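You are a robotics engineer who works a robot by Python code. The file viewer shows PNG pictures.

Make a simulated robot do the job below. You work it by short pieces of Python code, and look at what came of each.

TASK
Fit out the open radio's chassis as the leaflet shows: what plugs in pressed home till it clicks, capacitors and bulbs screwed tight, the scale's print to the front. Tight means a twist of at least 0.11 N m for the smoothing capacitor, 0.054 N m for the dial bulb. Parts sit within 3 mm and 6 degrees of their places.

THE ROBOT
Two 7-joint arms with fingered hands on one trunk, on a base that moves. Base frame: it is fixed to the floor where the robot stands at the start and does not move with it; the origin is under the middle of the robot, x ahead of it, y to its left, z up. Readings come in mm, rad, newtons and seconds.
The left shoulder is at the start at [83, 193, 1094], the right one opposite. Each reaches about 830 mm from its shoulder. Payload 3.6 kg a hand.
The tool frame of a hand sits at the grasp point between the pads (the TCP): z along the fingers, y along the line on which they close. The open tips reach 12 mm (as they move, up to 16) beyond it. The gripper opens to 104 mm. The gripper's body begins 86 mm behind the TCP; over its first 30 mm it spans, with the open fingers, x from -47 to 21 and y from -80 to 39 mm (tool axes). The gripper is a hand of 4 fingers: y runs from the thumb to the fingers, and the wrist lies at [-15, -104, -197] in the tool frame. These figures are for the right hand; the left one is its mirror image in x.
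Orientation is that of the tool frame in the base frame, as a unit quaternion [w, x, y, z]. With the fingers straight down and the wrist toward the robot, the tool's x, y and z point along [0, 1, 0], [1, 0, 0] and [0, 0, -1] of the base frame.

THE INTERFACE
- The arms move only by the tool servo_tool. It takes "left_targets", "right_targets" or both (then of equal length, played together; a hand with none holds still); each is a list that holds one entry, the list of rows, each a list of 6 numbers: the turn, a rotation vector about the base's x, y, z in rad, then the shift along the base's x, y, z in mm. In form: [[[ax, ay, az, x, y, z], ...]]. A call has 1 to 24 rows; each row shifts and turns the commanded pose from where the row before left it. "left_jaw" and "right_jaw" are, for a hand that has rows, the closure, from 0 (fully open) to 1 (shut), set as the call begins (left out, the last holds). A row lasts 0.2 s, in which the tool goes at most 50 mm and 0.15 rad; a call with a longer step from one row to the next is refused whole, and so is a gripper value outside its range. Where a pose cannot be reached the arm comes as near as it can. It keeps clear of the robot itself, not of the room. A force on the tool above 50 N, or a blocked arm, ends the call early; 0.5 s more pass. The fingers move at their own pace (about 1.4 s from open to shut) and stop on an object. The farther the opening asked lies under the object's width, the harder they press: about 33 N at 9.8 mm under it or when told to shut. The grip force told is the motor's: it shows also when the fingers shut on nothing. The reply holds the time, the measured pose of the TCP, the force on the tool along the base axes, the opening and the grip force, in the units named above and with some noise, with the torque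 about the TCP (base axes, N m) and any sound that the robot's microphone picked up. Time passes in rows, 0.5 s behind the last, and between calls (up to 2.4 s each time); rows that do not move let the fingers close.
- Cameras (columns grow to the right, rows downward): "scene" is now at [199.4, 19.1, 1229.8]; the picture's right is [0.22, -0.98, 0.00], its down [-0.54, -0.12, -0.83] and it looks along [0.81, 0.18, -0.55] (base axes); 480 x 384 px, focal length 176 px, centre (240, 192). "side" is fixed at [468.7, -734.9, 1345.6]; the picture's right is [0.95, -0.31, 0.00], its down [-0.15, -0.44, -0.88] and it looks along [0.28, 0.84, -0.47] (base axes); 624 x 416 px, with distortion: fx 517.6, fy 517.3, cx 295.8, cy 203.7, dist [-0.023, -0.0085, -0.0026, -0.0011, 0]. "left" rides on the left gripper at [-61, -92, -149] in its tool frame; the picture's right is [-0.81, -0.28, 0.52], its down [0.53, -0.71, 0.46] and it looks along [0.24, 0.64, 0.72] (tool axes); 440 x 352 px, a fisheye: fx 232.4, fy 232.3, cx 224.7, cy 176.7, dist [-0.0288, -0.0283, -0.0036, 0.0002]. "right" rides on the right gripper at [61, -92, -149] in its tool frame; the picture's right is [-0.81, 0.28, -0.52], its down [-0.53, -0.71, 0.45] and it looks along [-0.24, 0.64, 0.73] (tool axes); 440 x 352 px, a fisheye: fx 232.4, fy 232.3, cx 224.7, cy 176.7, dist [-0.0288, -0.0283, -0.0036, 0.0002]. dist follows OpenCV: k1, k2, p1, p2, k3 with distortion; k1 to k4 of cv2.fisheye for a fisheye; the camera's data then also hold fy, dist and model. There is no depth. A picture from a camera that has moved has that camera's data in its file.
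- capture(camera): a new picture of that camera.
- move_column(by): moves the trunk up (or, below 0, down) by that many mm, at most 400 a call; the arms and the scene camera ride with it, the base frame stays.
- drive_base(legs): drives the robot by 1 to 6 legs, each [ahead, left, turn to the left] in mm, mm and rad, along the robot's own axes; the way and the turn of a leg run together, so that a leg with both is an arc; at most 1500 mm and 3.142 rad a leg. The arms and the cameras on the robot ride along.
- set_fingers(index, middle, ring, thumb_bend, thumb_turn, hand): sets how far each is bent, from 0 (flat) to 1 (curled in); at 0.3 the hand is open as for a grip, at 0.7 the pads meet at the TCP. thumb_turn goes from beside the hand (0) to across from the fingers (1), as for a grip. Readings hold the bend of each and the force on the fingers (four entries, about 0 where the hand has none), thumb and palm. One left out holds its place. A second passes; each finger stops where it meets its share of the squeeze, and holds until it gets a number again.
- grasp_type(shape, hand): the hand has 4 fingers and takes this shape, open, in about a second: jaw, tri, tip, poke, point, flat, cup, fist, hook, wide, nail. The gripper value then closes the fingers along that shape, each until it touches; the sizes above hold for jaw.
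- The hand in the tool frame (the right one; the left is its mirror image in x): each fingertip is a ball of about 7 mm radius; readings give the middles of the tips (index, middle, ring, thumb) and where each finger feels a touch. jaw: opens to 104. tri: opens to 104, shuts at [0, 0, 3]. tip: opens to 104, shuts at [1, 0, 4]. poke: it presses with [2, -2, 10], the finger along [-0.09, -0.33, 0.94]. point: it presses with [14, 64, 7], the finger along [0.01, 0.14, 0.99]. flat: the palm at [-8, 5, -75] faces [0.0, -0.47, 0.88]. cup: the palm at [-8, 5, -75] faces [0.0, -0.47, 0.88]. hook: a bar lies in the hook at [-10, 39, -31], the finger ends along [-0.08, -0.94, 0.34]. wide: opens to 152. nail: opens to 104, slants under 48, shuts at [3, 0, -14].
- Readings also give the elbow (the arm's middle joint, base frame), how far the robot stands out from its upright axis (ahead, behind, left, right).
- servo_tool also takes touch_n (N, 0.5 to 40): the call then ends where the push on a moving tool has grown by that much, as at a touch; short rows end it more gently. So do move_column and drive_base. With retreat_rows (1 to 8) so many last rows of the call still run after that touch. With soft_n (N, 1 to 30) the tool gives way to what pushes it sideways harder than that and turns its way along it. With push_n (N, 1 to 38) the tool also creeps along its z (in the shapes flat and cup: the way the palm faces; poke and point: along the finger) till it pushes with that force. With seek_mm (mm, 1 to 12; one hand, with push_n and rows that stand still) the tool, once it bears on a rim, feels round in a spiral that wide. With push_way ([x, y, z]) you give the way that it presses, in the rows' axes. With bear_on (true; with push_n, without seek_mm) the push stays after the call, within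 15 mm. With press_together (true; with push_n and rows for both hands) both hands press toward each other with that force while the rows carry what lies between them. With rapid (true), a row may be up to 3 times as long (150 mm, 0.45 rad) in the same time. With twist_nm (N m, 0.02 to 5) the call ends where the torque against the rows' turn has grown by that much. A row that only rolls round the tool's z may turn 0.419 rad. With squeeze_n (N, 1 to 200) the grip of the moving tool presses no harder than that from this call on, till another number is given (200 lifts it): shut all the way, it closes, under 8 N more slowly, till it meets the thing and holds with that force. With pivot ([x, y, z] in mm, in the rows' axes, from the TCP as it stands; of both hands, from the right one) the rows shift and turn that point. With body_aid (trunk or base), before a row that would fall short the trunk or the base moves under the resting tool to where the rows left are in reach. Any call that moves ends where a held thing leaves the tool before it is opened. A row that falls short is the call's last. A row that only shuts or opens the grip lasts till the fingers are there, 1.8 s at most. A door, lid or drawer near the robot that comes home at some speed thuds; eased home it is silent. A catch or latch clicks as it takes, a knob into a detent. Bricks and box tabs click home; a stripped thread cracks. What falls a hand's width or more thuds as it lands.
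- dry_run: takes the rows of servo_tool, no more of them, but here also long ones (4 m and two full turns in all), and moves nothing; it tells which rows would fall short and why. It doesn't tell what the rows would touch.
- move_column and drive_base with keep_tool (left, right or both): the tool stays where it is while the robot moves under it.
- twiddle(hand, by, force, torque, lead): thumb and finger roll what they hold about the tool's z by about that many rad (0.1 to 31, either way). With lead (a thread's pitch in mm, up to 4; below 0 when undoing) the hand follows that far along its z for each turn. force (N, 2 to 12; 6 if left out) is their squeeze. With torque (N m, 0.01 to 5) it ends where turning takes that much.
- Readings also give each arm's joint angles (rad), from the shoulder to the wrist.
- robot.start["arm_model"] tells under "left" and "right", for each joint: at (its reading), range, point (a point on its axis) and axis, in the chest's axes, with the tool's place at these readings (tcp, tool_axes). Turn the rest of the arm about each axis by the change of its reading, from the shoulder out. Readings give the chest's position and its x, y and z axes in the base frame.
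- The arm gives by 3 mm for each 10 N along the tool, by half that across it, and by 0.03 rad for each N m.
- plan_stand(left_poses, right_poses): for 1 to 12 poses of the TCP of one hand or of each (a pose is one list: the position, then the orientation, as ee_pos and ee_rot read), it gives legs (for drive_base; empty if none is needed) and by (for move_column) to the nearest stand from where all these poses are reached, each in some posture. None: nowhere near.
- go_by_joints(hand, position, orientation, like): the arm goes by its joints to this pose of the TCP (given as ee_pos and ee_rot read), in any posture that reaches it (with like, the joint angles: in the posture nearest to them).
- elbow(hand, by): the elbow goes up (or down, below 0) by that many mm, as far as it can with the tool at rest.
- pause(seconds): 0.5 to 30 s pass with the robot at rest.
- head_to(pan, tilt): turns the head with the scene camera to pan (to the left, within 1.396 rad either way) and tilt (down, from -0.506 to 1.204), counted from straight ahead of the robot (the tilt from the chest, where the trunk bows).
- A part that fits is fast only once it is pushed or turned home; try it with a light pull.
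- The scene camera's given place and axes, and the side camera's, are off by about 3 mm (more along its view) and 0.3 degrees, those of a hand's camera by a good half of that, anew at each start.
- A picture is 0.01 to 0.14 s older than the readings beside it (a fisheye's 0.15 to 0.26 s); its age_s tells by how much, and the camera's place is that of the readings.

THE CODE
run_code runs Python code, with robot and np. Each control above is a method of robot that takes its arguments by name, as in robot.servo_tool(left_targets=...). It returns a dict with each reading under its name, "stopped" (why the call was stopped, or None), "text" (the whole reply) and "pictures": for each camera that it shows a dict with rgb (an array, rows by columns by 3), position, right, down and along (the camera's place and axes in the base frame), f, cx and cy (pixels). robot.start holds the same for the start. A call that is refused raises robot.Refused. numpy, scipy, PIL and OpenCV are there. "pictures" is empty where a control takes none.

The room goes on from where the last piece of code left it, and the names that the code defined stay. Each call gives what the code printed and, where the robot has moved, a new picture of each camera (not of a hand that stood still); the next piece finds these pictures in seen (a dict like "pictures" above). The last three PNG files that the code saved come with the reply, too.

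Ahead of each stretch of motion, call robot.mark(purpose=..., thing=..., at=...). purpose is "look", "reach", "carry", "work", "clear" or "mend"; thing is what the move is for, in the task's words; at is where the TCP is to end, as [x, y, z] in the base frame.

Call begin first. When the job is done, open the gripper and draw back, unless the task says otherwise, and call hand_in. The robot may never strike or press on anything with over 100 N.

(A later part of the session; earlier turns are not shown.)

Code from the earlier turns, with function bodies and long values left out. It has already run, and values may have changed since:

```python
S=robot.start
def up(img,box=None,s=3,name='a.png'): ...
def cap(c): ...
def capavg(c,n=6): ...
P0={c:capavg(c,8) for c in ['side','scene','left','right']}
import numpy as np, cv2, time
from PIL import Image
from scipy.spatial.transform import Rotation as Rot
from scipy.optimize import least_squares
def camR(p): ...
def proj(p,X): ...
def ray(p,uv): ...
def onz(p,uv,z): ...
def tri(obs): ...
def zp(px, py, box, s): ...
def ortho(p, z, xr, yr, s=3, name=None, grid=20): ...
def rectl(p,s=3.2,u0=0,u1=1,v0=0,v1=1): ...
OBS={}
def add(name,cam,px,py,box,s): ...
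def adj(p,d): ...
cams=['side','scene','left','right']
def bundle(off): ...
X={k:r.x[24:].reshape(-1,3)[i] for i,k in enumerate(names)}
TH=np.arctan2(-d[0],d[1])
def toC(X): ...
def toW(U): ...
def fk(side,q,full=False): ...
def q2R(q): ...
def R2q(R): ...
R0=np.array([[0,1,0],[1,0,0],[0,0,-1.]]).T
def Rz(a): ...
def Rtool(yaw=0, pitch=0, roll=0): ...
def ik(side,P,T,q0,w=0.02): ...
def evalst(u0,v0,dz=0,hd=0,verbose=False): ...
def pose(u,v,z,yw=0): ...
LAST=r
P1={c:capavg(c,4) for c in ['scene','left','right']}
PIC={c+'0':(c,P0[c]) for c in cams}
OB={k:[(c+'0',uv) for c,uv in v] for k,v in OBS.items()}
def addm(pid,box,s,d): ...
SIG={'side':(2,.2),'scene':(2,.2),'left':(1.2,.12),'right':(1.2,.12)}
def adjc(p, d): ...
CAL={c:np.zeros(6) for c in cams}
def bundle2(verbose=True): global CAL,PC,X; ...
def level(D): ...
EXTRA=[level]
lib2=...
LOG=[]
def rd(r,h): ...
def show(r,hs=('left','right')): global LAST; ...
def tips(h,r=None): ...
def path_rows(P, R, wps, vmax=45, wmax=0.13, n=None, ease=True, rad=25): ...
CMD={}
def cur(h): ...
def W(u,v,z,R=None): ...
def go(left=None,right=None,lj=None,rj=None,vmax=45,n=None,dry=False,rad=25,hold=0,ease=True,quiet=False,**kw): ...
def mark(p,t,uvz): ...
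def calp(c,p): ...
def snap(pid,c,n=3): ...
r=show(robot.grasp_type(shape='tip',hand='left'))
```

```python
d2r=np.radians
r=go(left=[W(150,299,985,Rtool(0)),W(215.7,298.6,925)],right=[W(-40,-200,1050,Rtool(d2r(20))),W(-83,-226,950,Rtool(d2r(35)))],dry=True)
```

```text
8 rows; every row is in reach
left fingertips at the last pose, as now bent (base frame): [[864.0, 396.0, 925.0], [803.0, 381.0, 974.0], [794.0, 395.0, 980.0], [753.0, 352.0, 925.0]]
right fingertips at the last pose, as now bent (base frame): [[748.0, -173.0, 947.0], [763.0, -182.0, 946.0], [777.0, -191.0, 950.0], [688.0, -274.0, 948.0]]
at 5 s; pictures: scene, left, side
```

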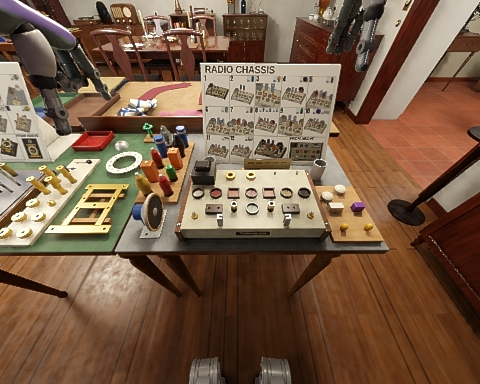

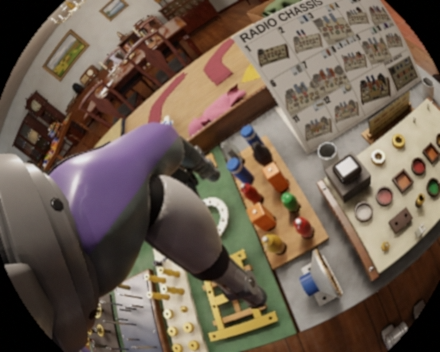

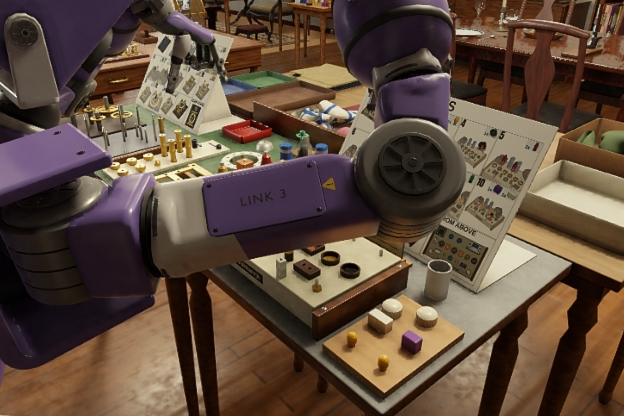

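```python
mark('reach','smoothing capacitor',(215.7,298.6,925))
r=go(left=[W(150,299,985,Rtool(0)),W(215.7,298.6,925)],right=[W(-40,-200,1050,Rtool(d2r(20))),W(-83,-226,950,Rtool(d2r(35)))],lj=0.6,vmax=40)
tips('left'); tips('right')
pl=snap('L2','left'); pr=snap('R2','right')
up(pl['rgb'],(130,60,440,352),4.5,'a.png'); up(pr['rgb'],(0,60,320,352),4.5,'b.png')
```

```text
t 7.0 stopped: None left joints allow a turn about the tool's z of: [0.873, -1.396] | right joints allow a turn about the tool's z of: [0.524, 0.0]
  l uvz [216.5 298.  926.8] rot [ 0.   0.2 -0.1] F [ 0.2  0.5 -0.8] M [-0.004 -0.009  0.03 ] w 41.8 g 0.0 ff [0.0, 0.0, 0.0, 0.0, 0.1, 0.0]
  r uvz [ -86.3 -226.4  951. ] rot [-0.2  0.1 35.2] F [ 0.4  1.  -1. ] M [-0.009  0.004 -0.03 ] w 103.7 g 0.0 ff [0.0, 0.0, 0.0, 0.0, 0.0, 0.1]
  tips [[-0.1, 27.6, 4.0], [9.0, -4.0, -46.8], [24.6, -7.5, -54.2], [0.5, -28.6, 3.8]] bend [0.53, 0.93, 0.95, 0.53, 1.0] q [1.841, 0.646, -0.871, 1.197, 0.901, -1.332, 0.367] elbow [-150.  391. 1033.]
  tips [[6.1, 58.4, 3.4], [-10.7, 58.8, 4.4], [-28.2, 59.5, -0.1], [0.2, -58.7, 1.6]] bend [0.3, 0.3, 0.3, 0.3, 0.97] q [1.702, 1.595, -0.918, 2.351, -1.524, 1.077, -2.967] elbow [-385. -476. 1105.]
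at 7 s; pictures: scene, right, left, side, a.png, b.png
```

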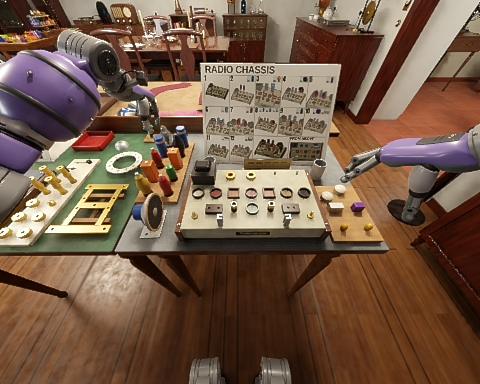

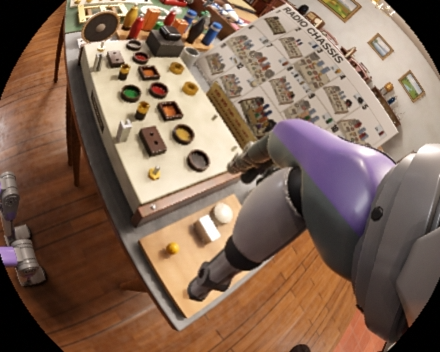

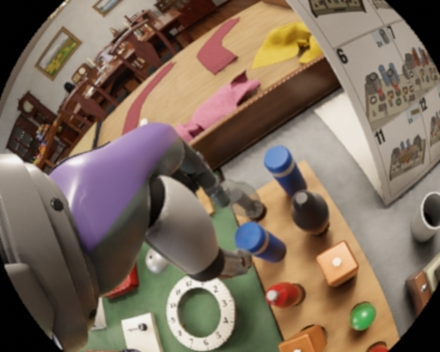

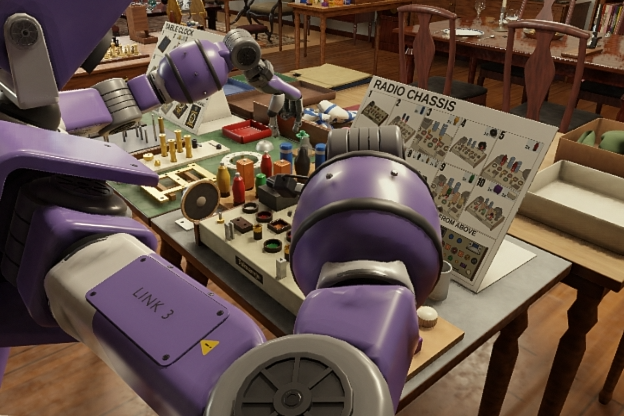

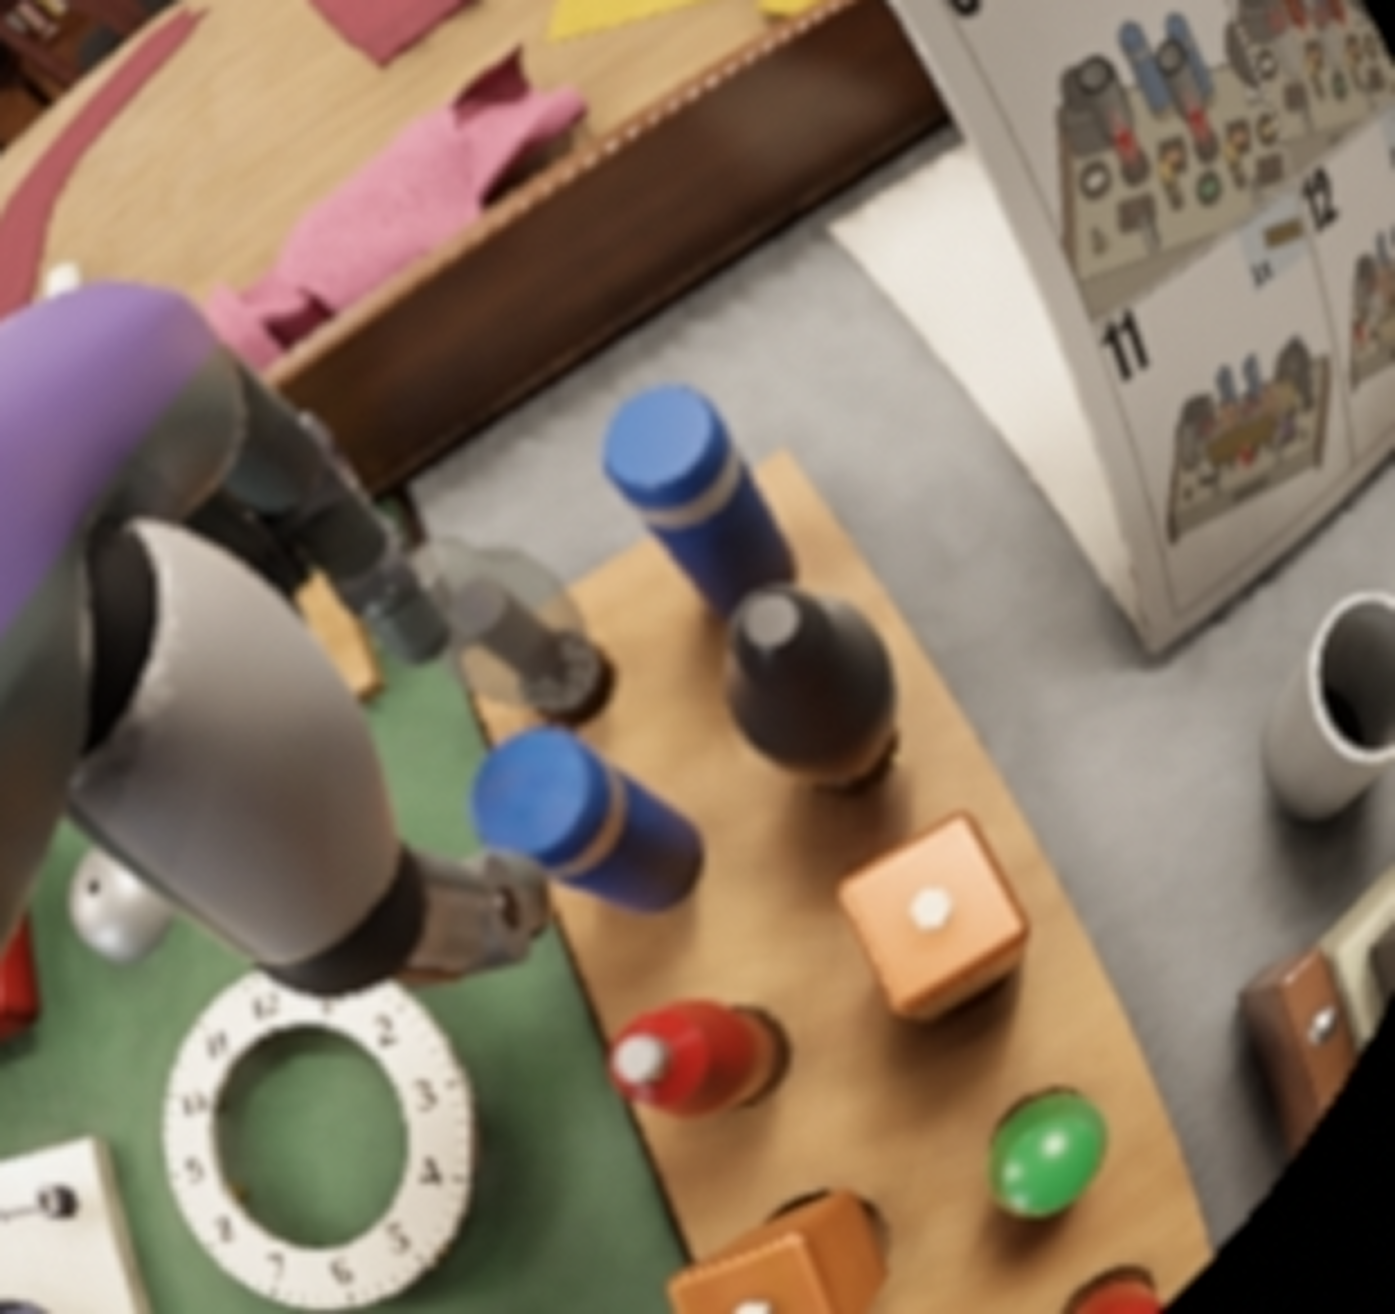

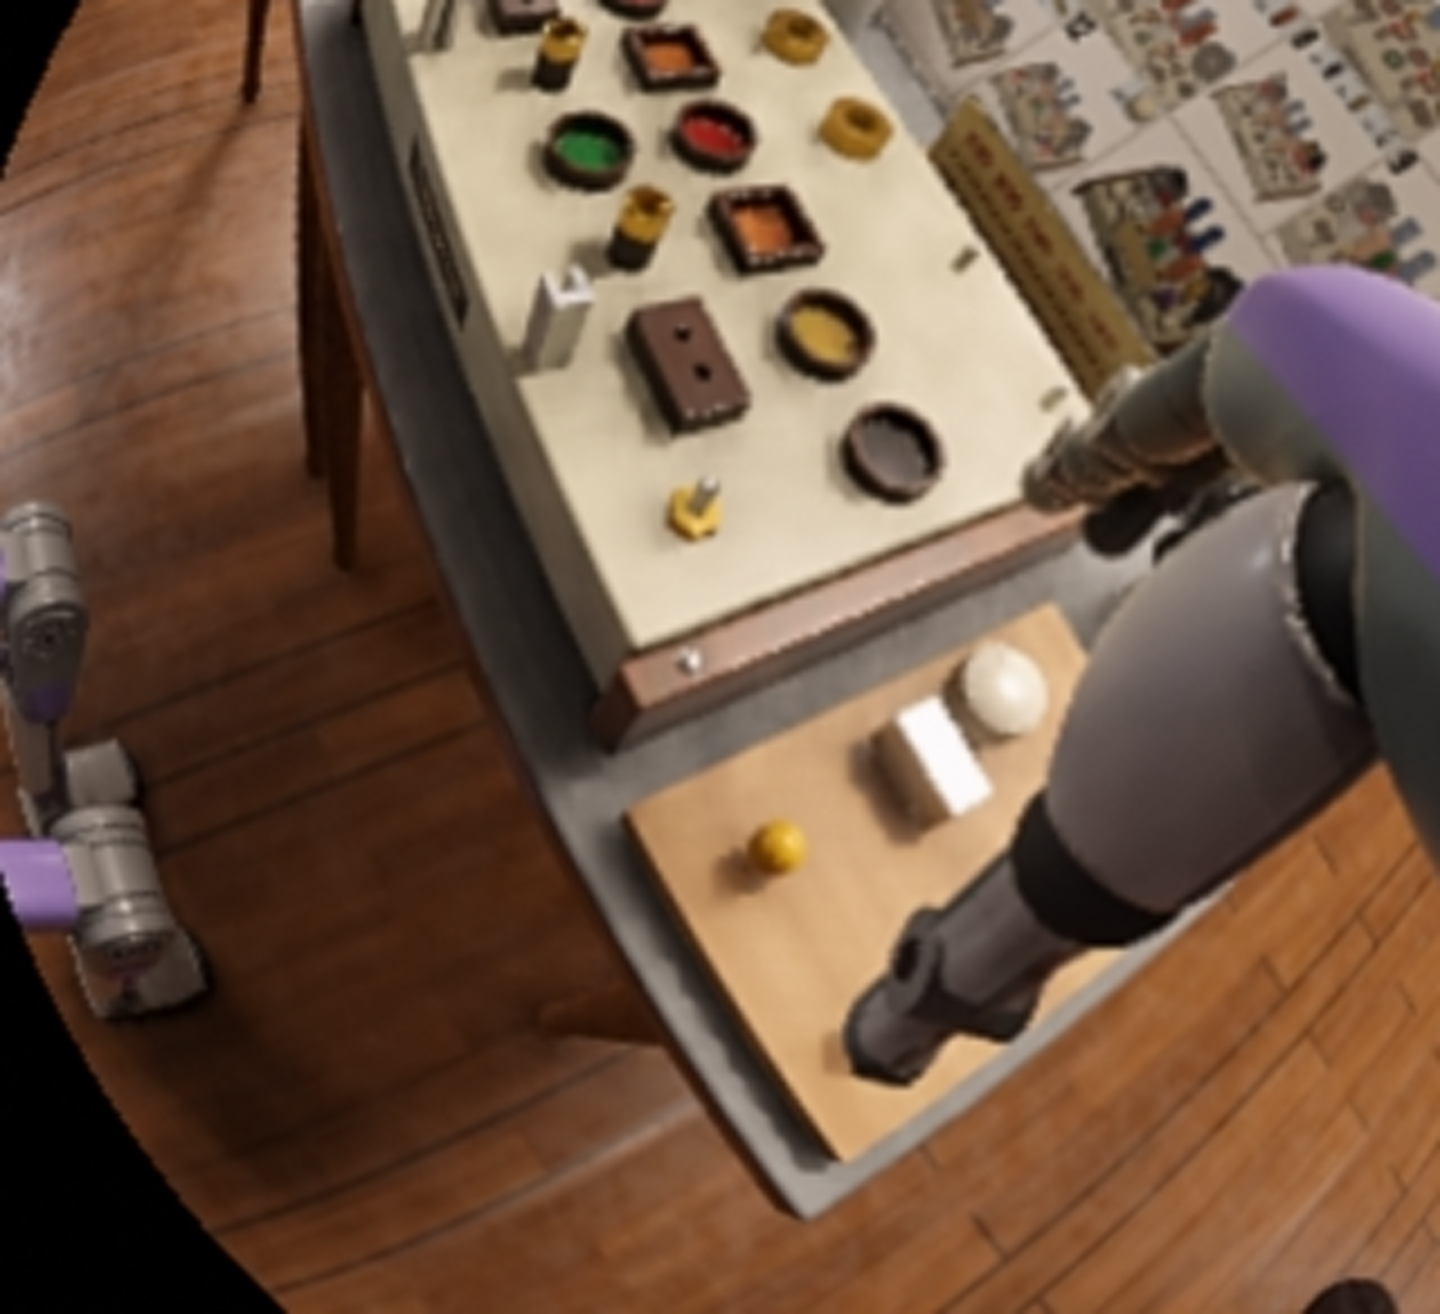

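```python
addm('L2',(130,60),4.5,dict(pCb=(659,436),pCa=(531,788),pB=(770,618),pOb=(930,908),pRb=(638,1057),sBL=(1321,1022),pG=(1040,1160)))
addm('R2',(0,60),4.5,dict(cap1=(797,27),cap2=(860,118),if1=(672,52),vR2=(715,130),if2=(767,222),vY=(827,328),vB=(896,448),vG=(589,143),b1=(565,31),b2=(650,203),h3=(682,333),h4=(702,373),shR=(710,486),sFR=(690,661),bA=(777,846),pWh=(944,755),kA=(1006,686),pin1=(973,255),pin2=(1063,394),gdR=(567,287),chFR=(637,648),trFL=(626,817),trFR=(845,1162),scL=(970,95)))
OB['pG']=[o for o in OB['pG'] if o[0]!='L2']
bundle2()
def draw(p,items,box,s,name,col=(0,255,0)):
    x0,y0,x1,y1=box; o=cv2.resize(p['rgb'][y0:y1,x0:x1],None,fx=s,fy=s,interpolation=cv2.INTER_CUBIC)
    for it in items:
        c=col
        if isinstance(it,tuple): it,c=it
        uv=(proj(p,it)-[x0,y0]+0.5)*s-0.5
        if len(uv)==1: cv2.drawMarker(o,tuple(int(round(a)) for a in uv[0]),c,cv2.MARKER_CROSS,10,1)
        else: cv2.polylines(o,[np.round(uv*16).astype(np.int32)],False,c,1,cv2.LINE_AA,4)
    if name: Image.fromarray(o).save(name)
    return o
def circ(c,r,R=np.eye(3),n=40):
    a=np.linspace(0,2*np.pi,n+1); return np.array(c,float)+(np.stack([r*np.cos(a),r*np.sin(a),0*a],1))@R.T
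def tipsW(h,r=None):
    P,R=rd(r or LAST,h); return P+np.array((r or LAST)[h+'_fingertips'])@R.T
def ball(p,c,r):
    d=c-p['position']; d/=np.linalg.norm(d); a=np.cross(d,[0,0,1.]); a/=np.linalg.norm(a); return circ(c,r,np.array([a,np.cross(d,a),d]).T)
pl=PC['L2']; T=tipsW('left')
it=[circ(X['pCa']-[0,0,dz],13) for dz in (0,40,80)]+[circ(X['pCb'],13)]+[(ball(pl,T[i],7),(255,0,0)) for i in (0,3)]
draw(pl,it,(190,130,350,300),8,'a.png')
pr=PC['R2']; T=tipsW('right')
draw(pr,[(ball(pr,T[i],7),(255,0,0)) for i in (0,1,2,3)],(160,130,320,320),7,'b.png');
```

```text
cost 171.21409185212784
side [ 0.98 -0.24  0.7   0.15 -0.    0.07]
scene [-0.76  1.94 -2.25  0.14 -0.03  0.15]
left [ 1.08 -2.15  4.02  0.03  0.13 -0.09]
right [ 0.64  0.51 -1.51  0.06 -0.01  0.04]
   side0 [ 0.02 -0.01  0.01  0.01 -0.    0.01]
   scene0 [-0.01 -0.01 -0.02 -0.   -0.   -0.  ]
   left0 [ 0.19  0.12  0.15  0.1  -0.   -0.01]
   right0 [-0.01  0.03 -0.25  0.    0.05  0.02]
   scene1 [-0.01  0.05 -0.01  0.01  0.    0.01]
   left1 [-0.07 -0.36  0.08 -0.11  0.03  0.  ]
   right1 [ 0.11 -0.    0.08 -0.02 -0.01  0.08]
   L2 [-0.04  0.06 -0.16  0.01 -0.   -0.01]
   R2 [-0.06  0.01  0.06  0.03 -0.03 -0.17]
cap1 [ 62.1  56.8 865. ] 8 0.6
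cap2 [ 61.8  -1.9 865.6] 8 0.8
vW [ -2.3 138.1 862.6] 7 0.5
vR1 [ -2.6  92.2 862.6] 7 0.3
if1 [ -2.4  45.9 862.5] 8 0.5
vR2 [ -2.3   0.  862.8] 8 0.3
if2 [ -2.  -45.8 862.7] 8 0.4
vY [ -1.7 -91.8 862.8] 7 0.3
vB [  -1.4 -138.1  862.8] 7 0.3
vG [-52.3   0.  862.7] 7 0.4
b1 [-52.   43.7 879.4] 8 0.6
b2 [-51.6 -44.  879.8] 7 0.6
sFL [-90.3 171.9 849.4] 5 0.5
sFR [ -87.6 -172.6  848.6] 6 0.7
sBR [  83.6 -171.5  848.8] 4 0.6
pin1 [ 74.9 -71.4 865.5] 5 1.3
pin2 [  75.1 -136.1  865.1] 5 0.7
pY [ 37.  299.7 891.5] 6 0.7
pRa [ 37.7 240.1 886.5] 6 0.6
pOa [ 98.  300.2 881.7] 5 0.3
pOb [157.8 240.  882.8] 8 0.4
pRb [158.  300.  885.5] 6 0.5
pG [ 98.9 239.6 864.6] 7 0.8
pCa [218.2 299.3 888.6] 7 0.6
pCb [277.6 240.  889. ] 8 0.4
pB [218.  239.9 899.9] 3 0.9
pW [279.7 301.6 892.5] 4 0.4
can1 [140.3 125.7 856.2] 5 0.5
spkC [-56.6 235.  852.6] 3 0.2
spkH [-89.8 264.8 802.7] 6 0.6
shL [-72.7 135.3 874.4] 2 0.8
h1 [-54.4 102.6 866.9] 6 0.5
h2 [-54.5  80.6 867.4] 6 0.3
can2 [ 125.9 -220.8  855.5] 6 0.7
kA [  15.5 -216.2  830.1] 7 0.5
kB [  43.4 -262.7  829. ] 5 0.3
pWh [ -22.2 -225.9  834.2] 7 0.8
pPu [ -21.7 -285.4  835.6] 6 1.1
bA [ -82.2 -226.3  827.9] 7 0.9
bB [ -81.6 -286.7  827.6] 5 0.4
h3 [-53.5 -85.6 867.4] 5 0.2
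h4 [-53.2 -99.6 866.9] 5 0.2
scL [137.6  16.6 861. ] 8 1.1
scR [ 139.  -133.6  859.4] 6 1.1
trFR [-111.5 -316.8  811.5] 6 0.9
trFL [-112.7 -197.9  811.2] 5 1.3
chFR [-101.7 -164.9  853.2] 5 0.3
chFL [-104.   162.7  852.1] 6 0.5
gdL [-92.3  72.9 885.9] 6 0.6
gdR [-91.4 -74.6 885.8] 7 0.3
shR [ -70.4 -135.6  871.6] 5 1.2
trT [ 60.6 127.1 906.7] 5 0.9
sBL [ 81.7 172.5 846.1] 3 1.0
tlFR [  7.9 209.8 806.9] 2 0.7
at 7 s; pictures: a.png, b.png
```

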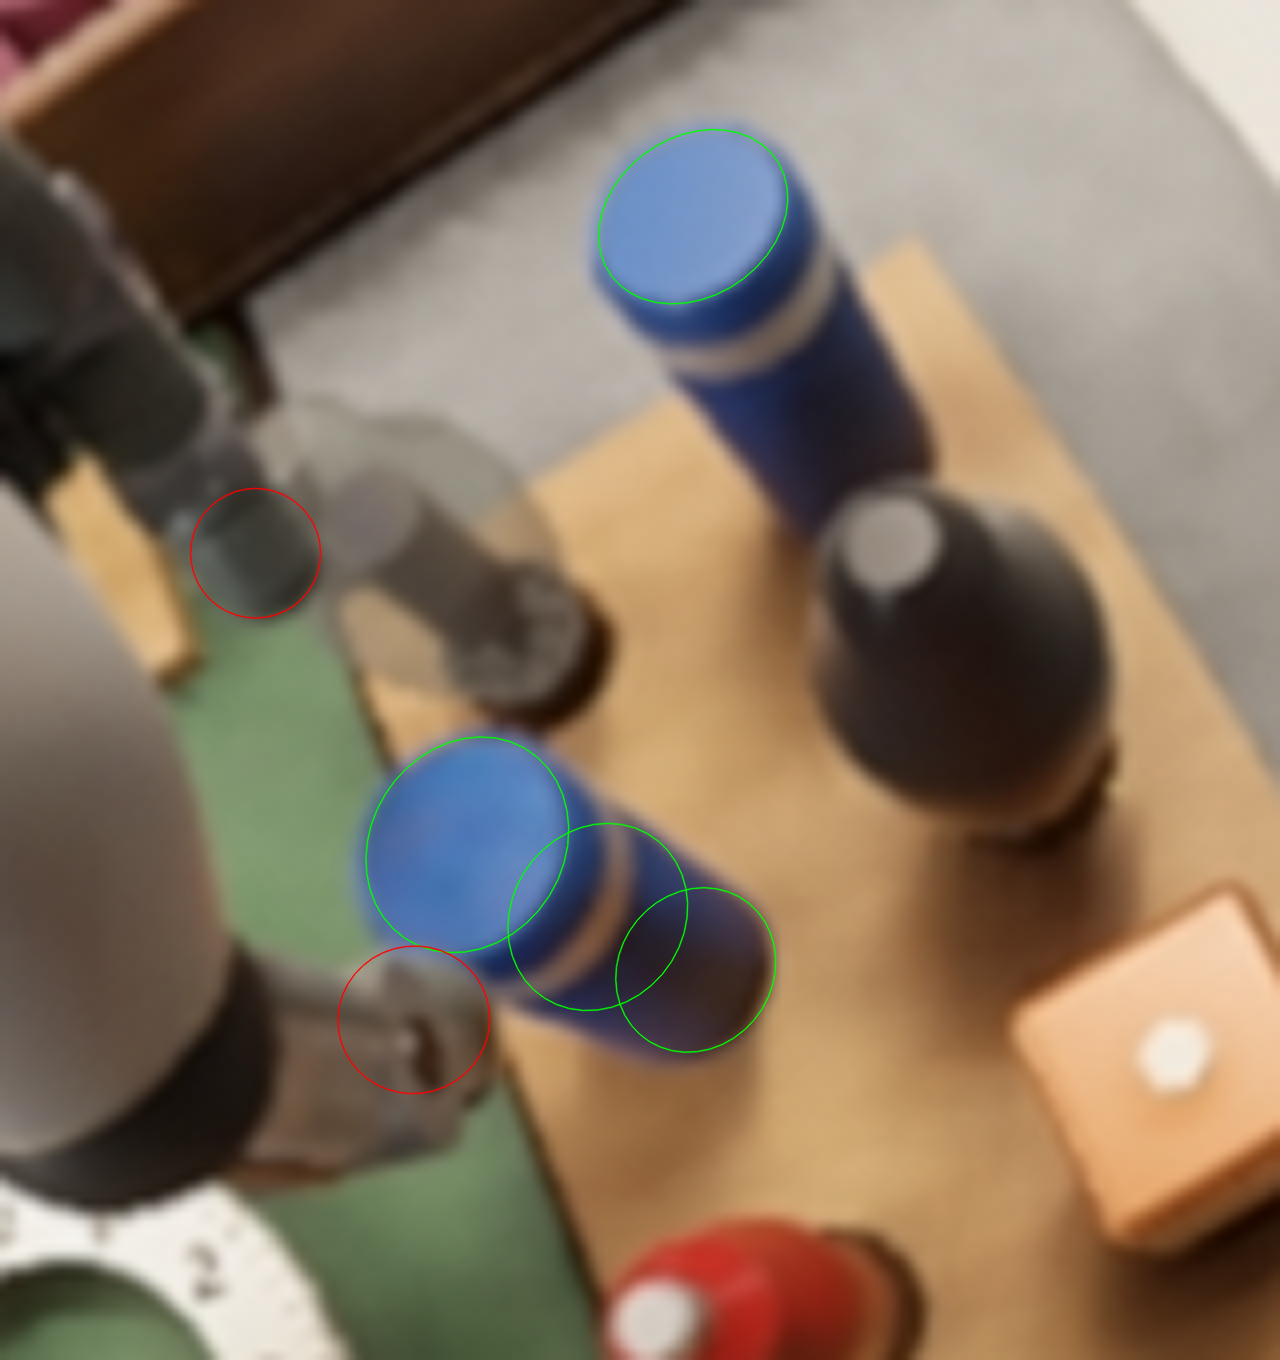

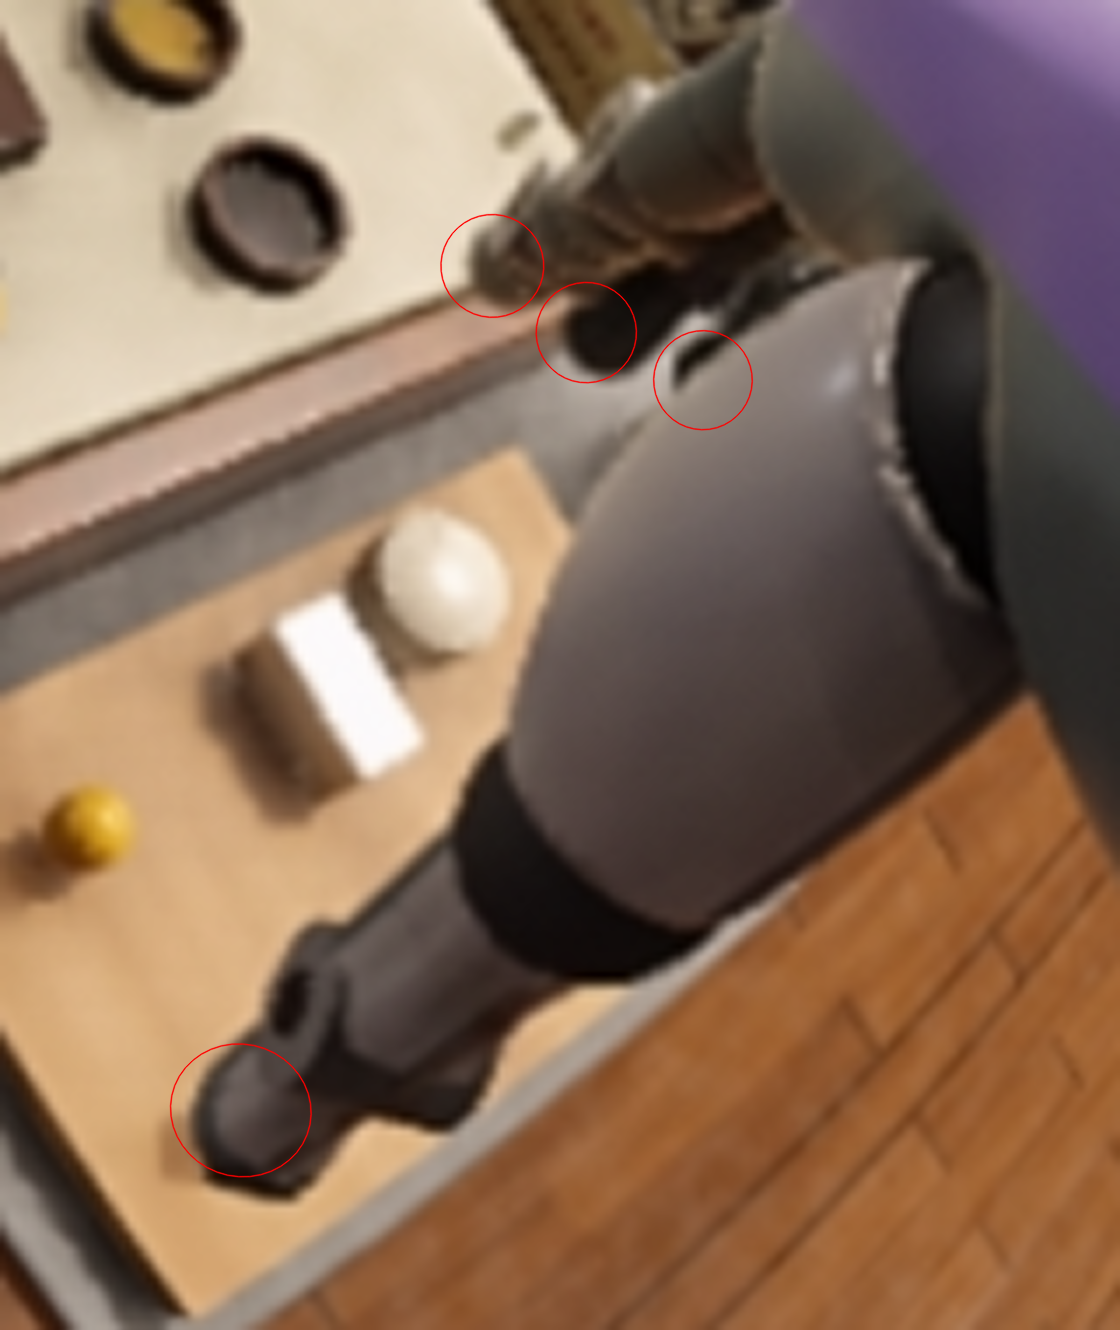

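```python
HE={'left':[],'right':[]}
def he_add(h,r,p):
    P,R=rd(r,h); Rc=camR(p); HE[h].append((Rc@(P-p['position']),Rot.from_matrix(Rc@R)))
for h in HE:
    he_add(h,S,P0[h]); he_add(h,LOG[0],P1[h])
he_add('left',LAST,PIC['L2'][1]); he_add('right',LAST,PIC['R2'][1])
def tcp_cam(h,p):
    t=np.mean([a for a,b in HE[h]],0); Rr=Rot.concatenate([b for a,b in HE[h]]).mean().as_matrix(); Rc=camR(p)
    return p['position']+Rc.T@t, Rc.T@Rr
for h in HE: print(h,np.array([a for a,b in HE[h]]).round(1))
print(toC(tcp_cam('left',PIC['L2'][1])[0]),toC(tcp_cam('right',PIC['R2'][1])[0]))
CMD['left']=tcp_cam('left',PIC['L2'][1]); CMD['right']=tcp_cam('right',PIC['R2'][1])
mark('reach','smoothing capacitor',(218.2,299.5,878))
r=go(left=W(218.2,299.5,878,Rtool(0)),vmax=25)
print(r['pictures'].keys())
r=show(robot.servo_tool(left_targets=[[[0]*6]],left_jaw=1.0,squeeze_n=12),['left']); tips('left')
pl=snap('L3','left'); he_add('left',r,PIC['L3'][1]); print(toC(tcp_cam('left',PIC['L3'][1])[0]))
T=tipsW('left'); it=[circ(X['pCa']-[0,0,dz],14) for dz in (0,40,78)]+[(ball(pl,T[i],7),(255,0,0)) for i in (0,3)]
draw(pl,it,(190,150,350,320),8,'a.png');
print(r['text'])
```

```text
left [[  3.   35.1 183.5]
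 [  3.   35.9 183.9]
 [  3.3  34.8 182.7]]
right [[ -1.8  35.5 183.7]
 [ -0.9  34.4 182.8]
 [ -3.7  35.5 181.1]]
[216.736 298.576 926.189] [ -84.19  -226.636  950.989]
t 8.2 stopped: None left joints allow a turn about the tool's z of: [0.873, -1.396]
  l uvz [216.8 300.1 878.8] rot [ 0.   0.  -0.1] F [ 1.4  0.1 -0.4] M [-0.026 -0.011 -0.01 ] w 41.8 g 0.0 ff [0.1, 0.1, 0.0, 0.1, 0.0, 0.0]
dict_keys([])
t 9.7 stopped: None left joints allow a turn about the tool's z of: [0.873, -1.396]
  l uvz [216.8 300.1 878.9] rot [ 0.   0.  -0.1] F [-0.1 -0.7  0.3] M [ 0.004 -0.045 -0.01 ] w 26.4 g 11.5 ff [10.8, 0.1, 0.0, 0.0, 10.7, 0.0]
  tips [[-0.7, 18.9, 2.6], [8.2, -2.1, -51.6], [25.2, -6.4, -60.7], [0.6, -20.0, 2.4]] bend [0.61, 0.96, 0.98, 0.6, 1.0] q [1.751, 0.648, -0.873, 1.196, 0.866, -1.243, 0.375] elbow [-156.  394. 1010.]
[217.143 299.504 878.825]
clock: 9.7
left_ee_pos: [809.4, 376.0, 878.9]
left_ee_rot: [0.0, 0.564, 0.826, 0.0]
left_ft_force: [0.2, -0.7, 0.3]
left_mean force: [0.03, -0.02, 0.29]
left_moment: [0.02, -0.04, -0.01]
left_width: 26.4
left_grasp_force: 11.5
left_shape: tip
left_bend: [0.61, 0.96, 0.98, 0.6, 1.0]
left_finger forces: [10.8, 0.1, 0.0, 0.0, 10.7, 0.0]
left_fingertips: [[-0.7, 18.9, 2.6], [8.2, -2.1, -51.6], [25.2, -6.4, -60.7], [0.6, -20.0, 2.4]]
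left_touch: [[1.8, 14.9, 2.8], -, -, [1.1, -15.0, 3.1]]
left_joint angles: [1.751, 0.648, -0.873, 1.196, 0.866, -1.243, 0.375]
left_elbow: [428.1, 327.3, 1010.3]
right_ee_pos: [719.7, -224.7, 951.1]
right_ee_rot: [0.001, 0.288, 0.958, -0.001]
right_ft_force: [-0.2, 0.6, -0.2]
right_mean force: [0.08, -0.19, 0.04]
right_moment: [0.02, -0.01, -0.01]
right_width: 103.7
right_grasp_force: 0.0
right_shape: jaw
right_bend: [0.3, 0.3, 0.3, 0.3, 0.97]
right_finger forces: [0.1, 0.0, 0.1, 0.1, 0.0, 0.0]
right_fingertips: [[6.1, 58.4, 3.4], [-10.7, 58.8, 4.4], [-28.2, 59.5, -0.1], [0.2, -58.7, 1.6]]
right_joint angles: [1.702, 1.593, -0.918, 2.349, -1.525, 1.079, -2.965]
right_elbow: [531.9, -564.2, 1103.3]
left joints allow a turn about the tool's z of: [0.873, -1.396]
trunk travel left (down, up): [-325.0, 211.0]
robot x, y, heading: [250.9, -132.9, 0.368]
stands out: [753.0, 279.0, 438.0, 572.0]
chest position: [310.0, -110.3, 1104.6]
chest axes: [[0.7813, 0.3051, -0.5444], [-0.3638, 0.9315, 0.0], [0.5071, 0.1981, 0.8388]]
head pan, tilt: [0.0, 0.85]
at 10 s; pictures: scene, left, side, a.png
```

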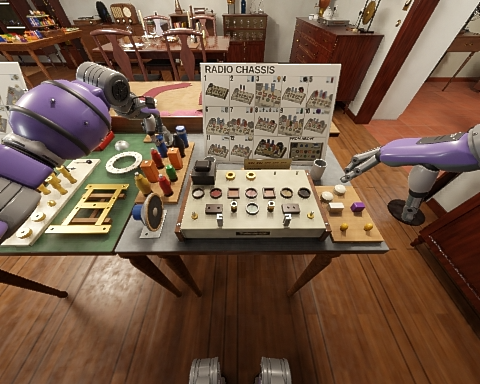

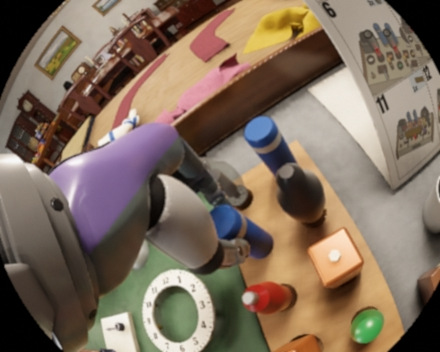

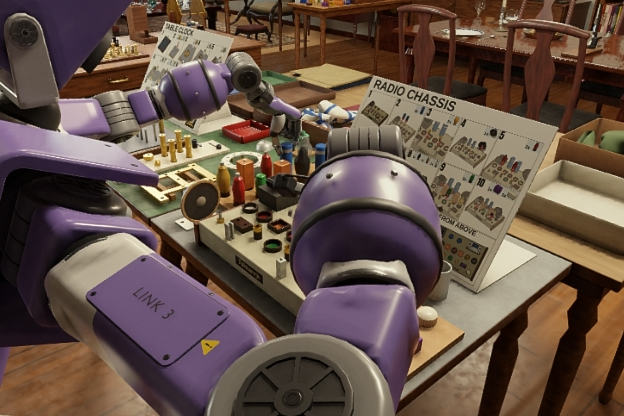

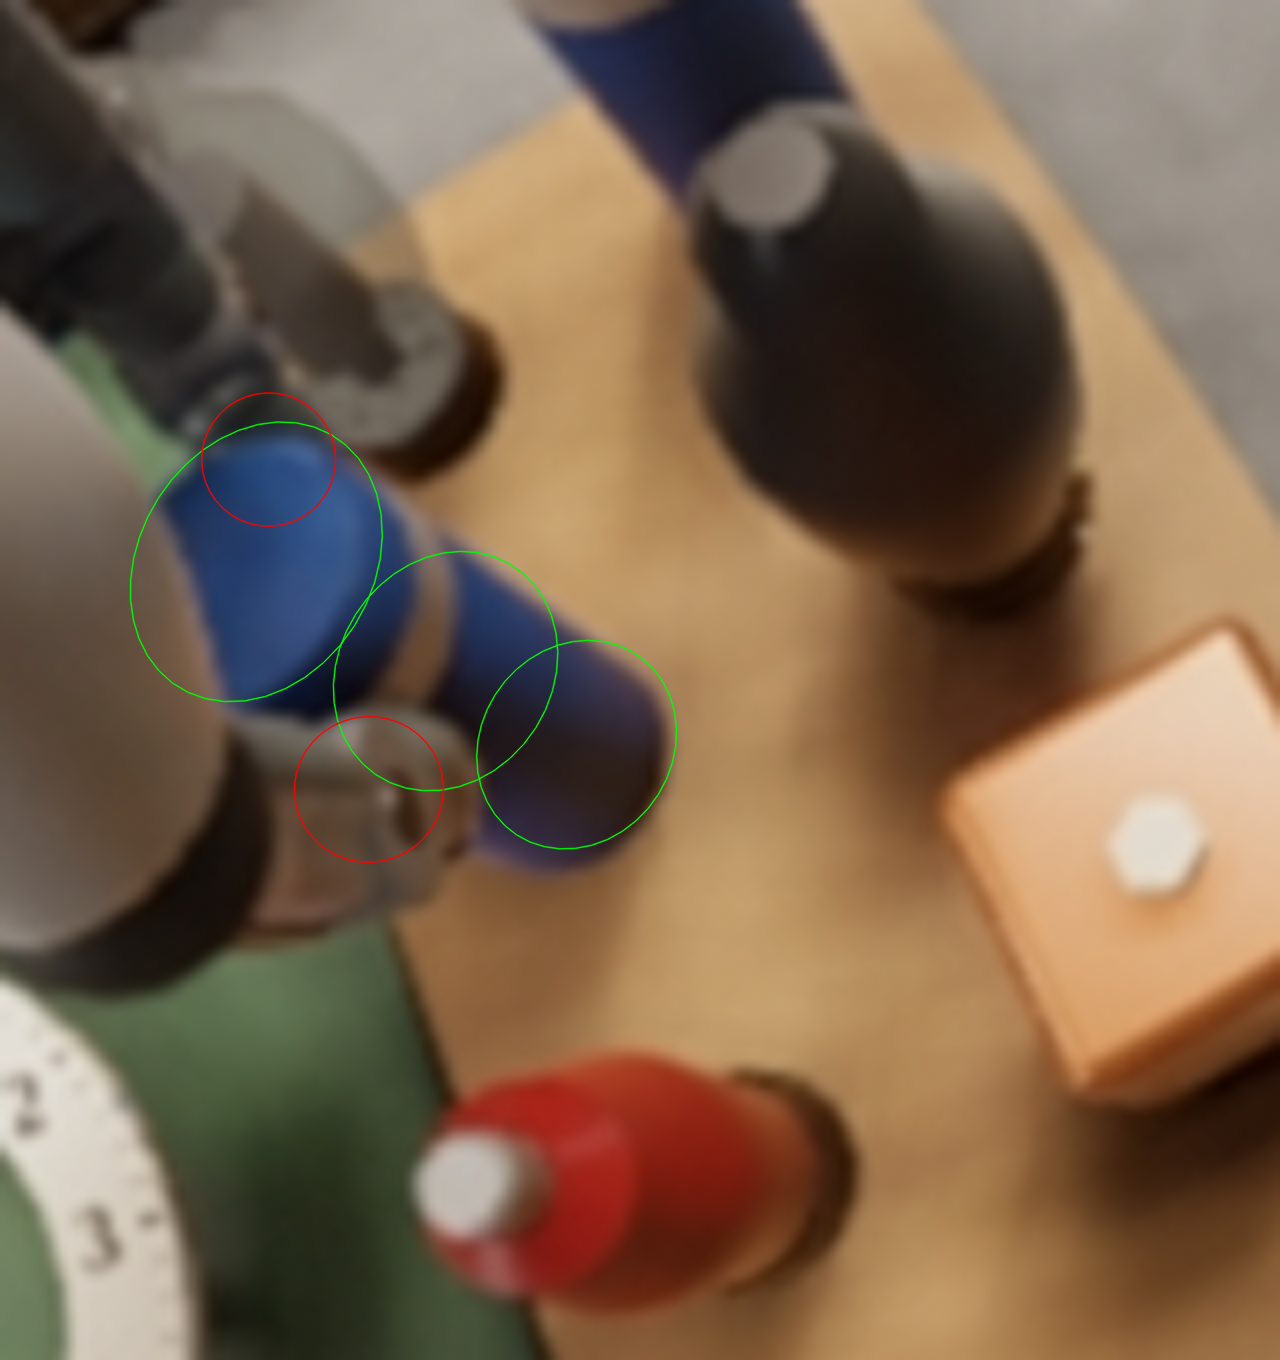

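```python
CMD['left']=(toW([217.1,299.5,878.8]),Rtool(0))
mark('carry','smoothing capacitor',(62,55.5,962))
r=go(left=[W(217.1,299.5,1003),W(62,55.5,1003),W(62,55.5,962)],vmax=36,rad=22); tips('left'); print(r['left_touch'])
pl=snap('L4','left'); he_add('left',r,PIC['L4'][1]); print(toC(tcp_cam('left',PIC['L4'][1])[0]))
pr=snap('R4','right'); ps=snap('S4','scene'); pd=snap('D4','side')
up(pl['rgb'],(190,150,350,320),8,'a.png'); up(pr['rgb'],(130,0,260,110),10,'b.png'); up(pd['rgb'],(240,120,360,240),9,'c.png')
```

```text
t 13.1 stopped: None left joints allow a turn about the tool's z of: [2.618, -2.269]
  l uvz [ 62.3  55.  961. ] rot [ 0.1 -0.1  0. ] F [1.1 0.1 0.5] M [ 0.013  0.006 -0.02 ] w 26.1 g 12.1 ff [10.6, 0.0, 0.0, 0.0, 10.5, 0.1]
  tips [[-0.7, 18.9, 2.6], [7.6, -2.4, -58.5], [25.3, -4.9, -65.4], [0.6, -20.0, 2.4]] bend [0.61, 1.0, 1.0, 0.6, 1.0] q [1.986, 0.44, -1.159, 1.883, 0.88, -1.768, 1.216] elbow [-115.  329. 1057.]
[[1.4, 15.2, 3.4], None, None, [0.8, -14.5, 2.8]]
[ 63.163  53.89  961.393]
at 13 s; pictures: scene, left, side, a.png, b.png, c.png
```

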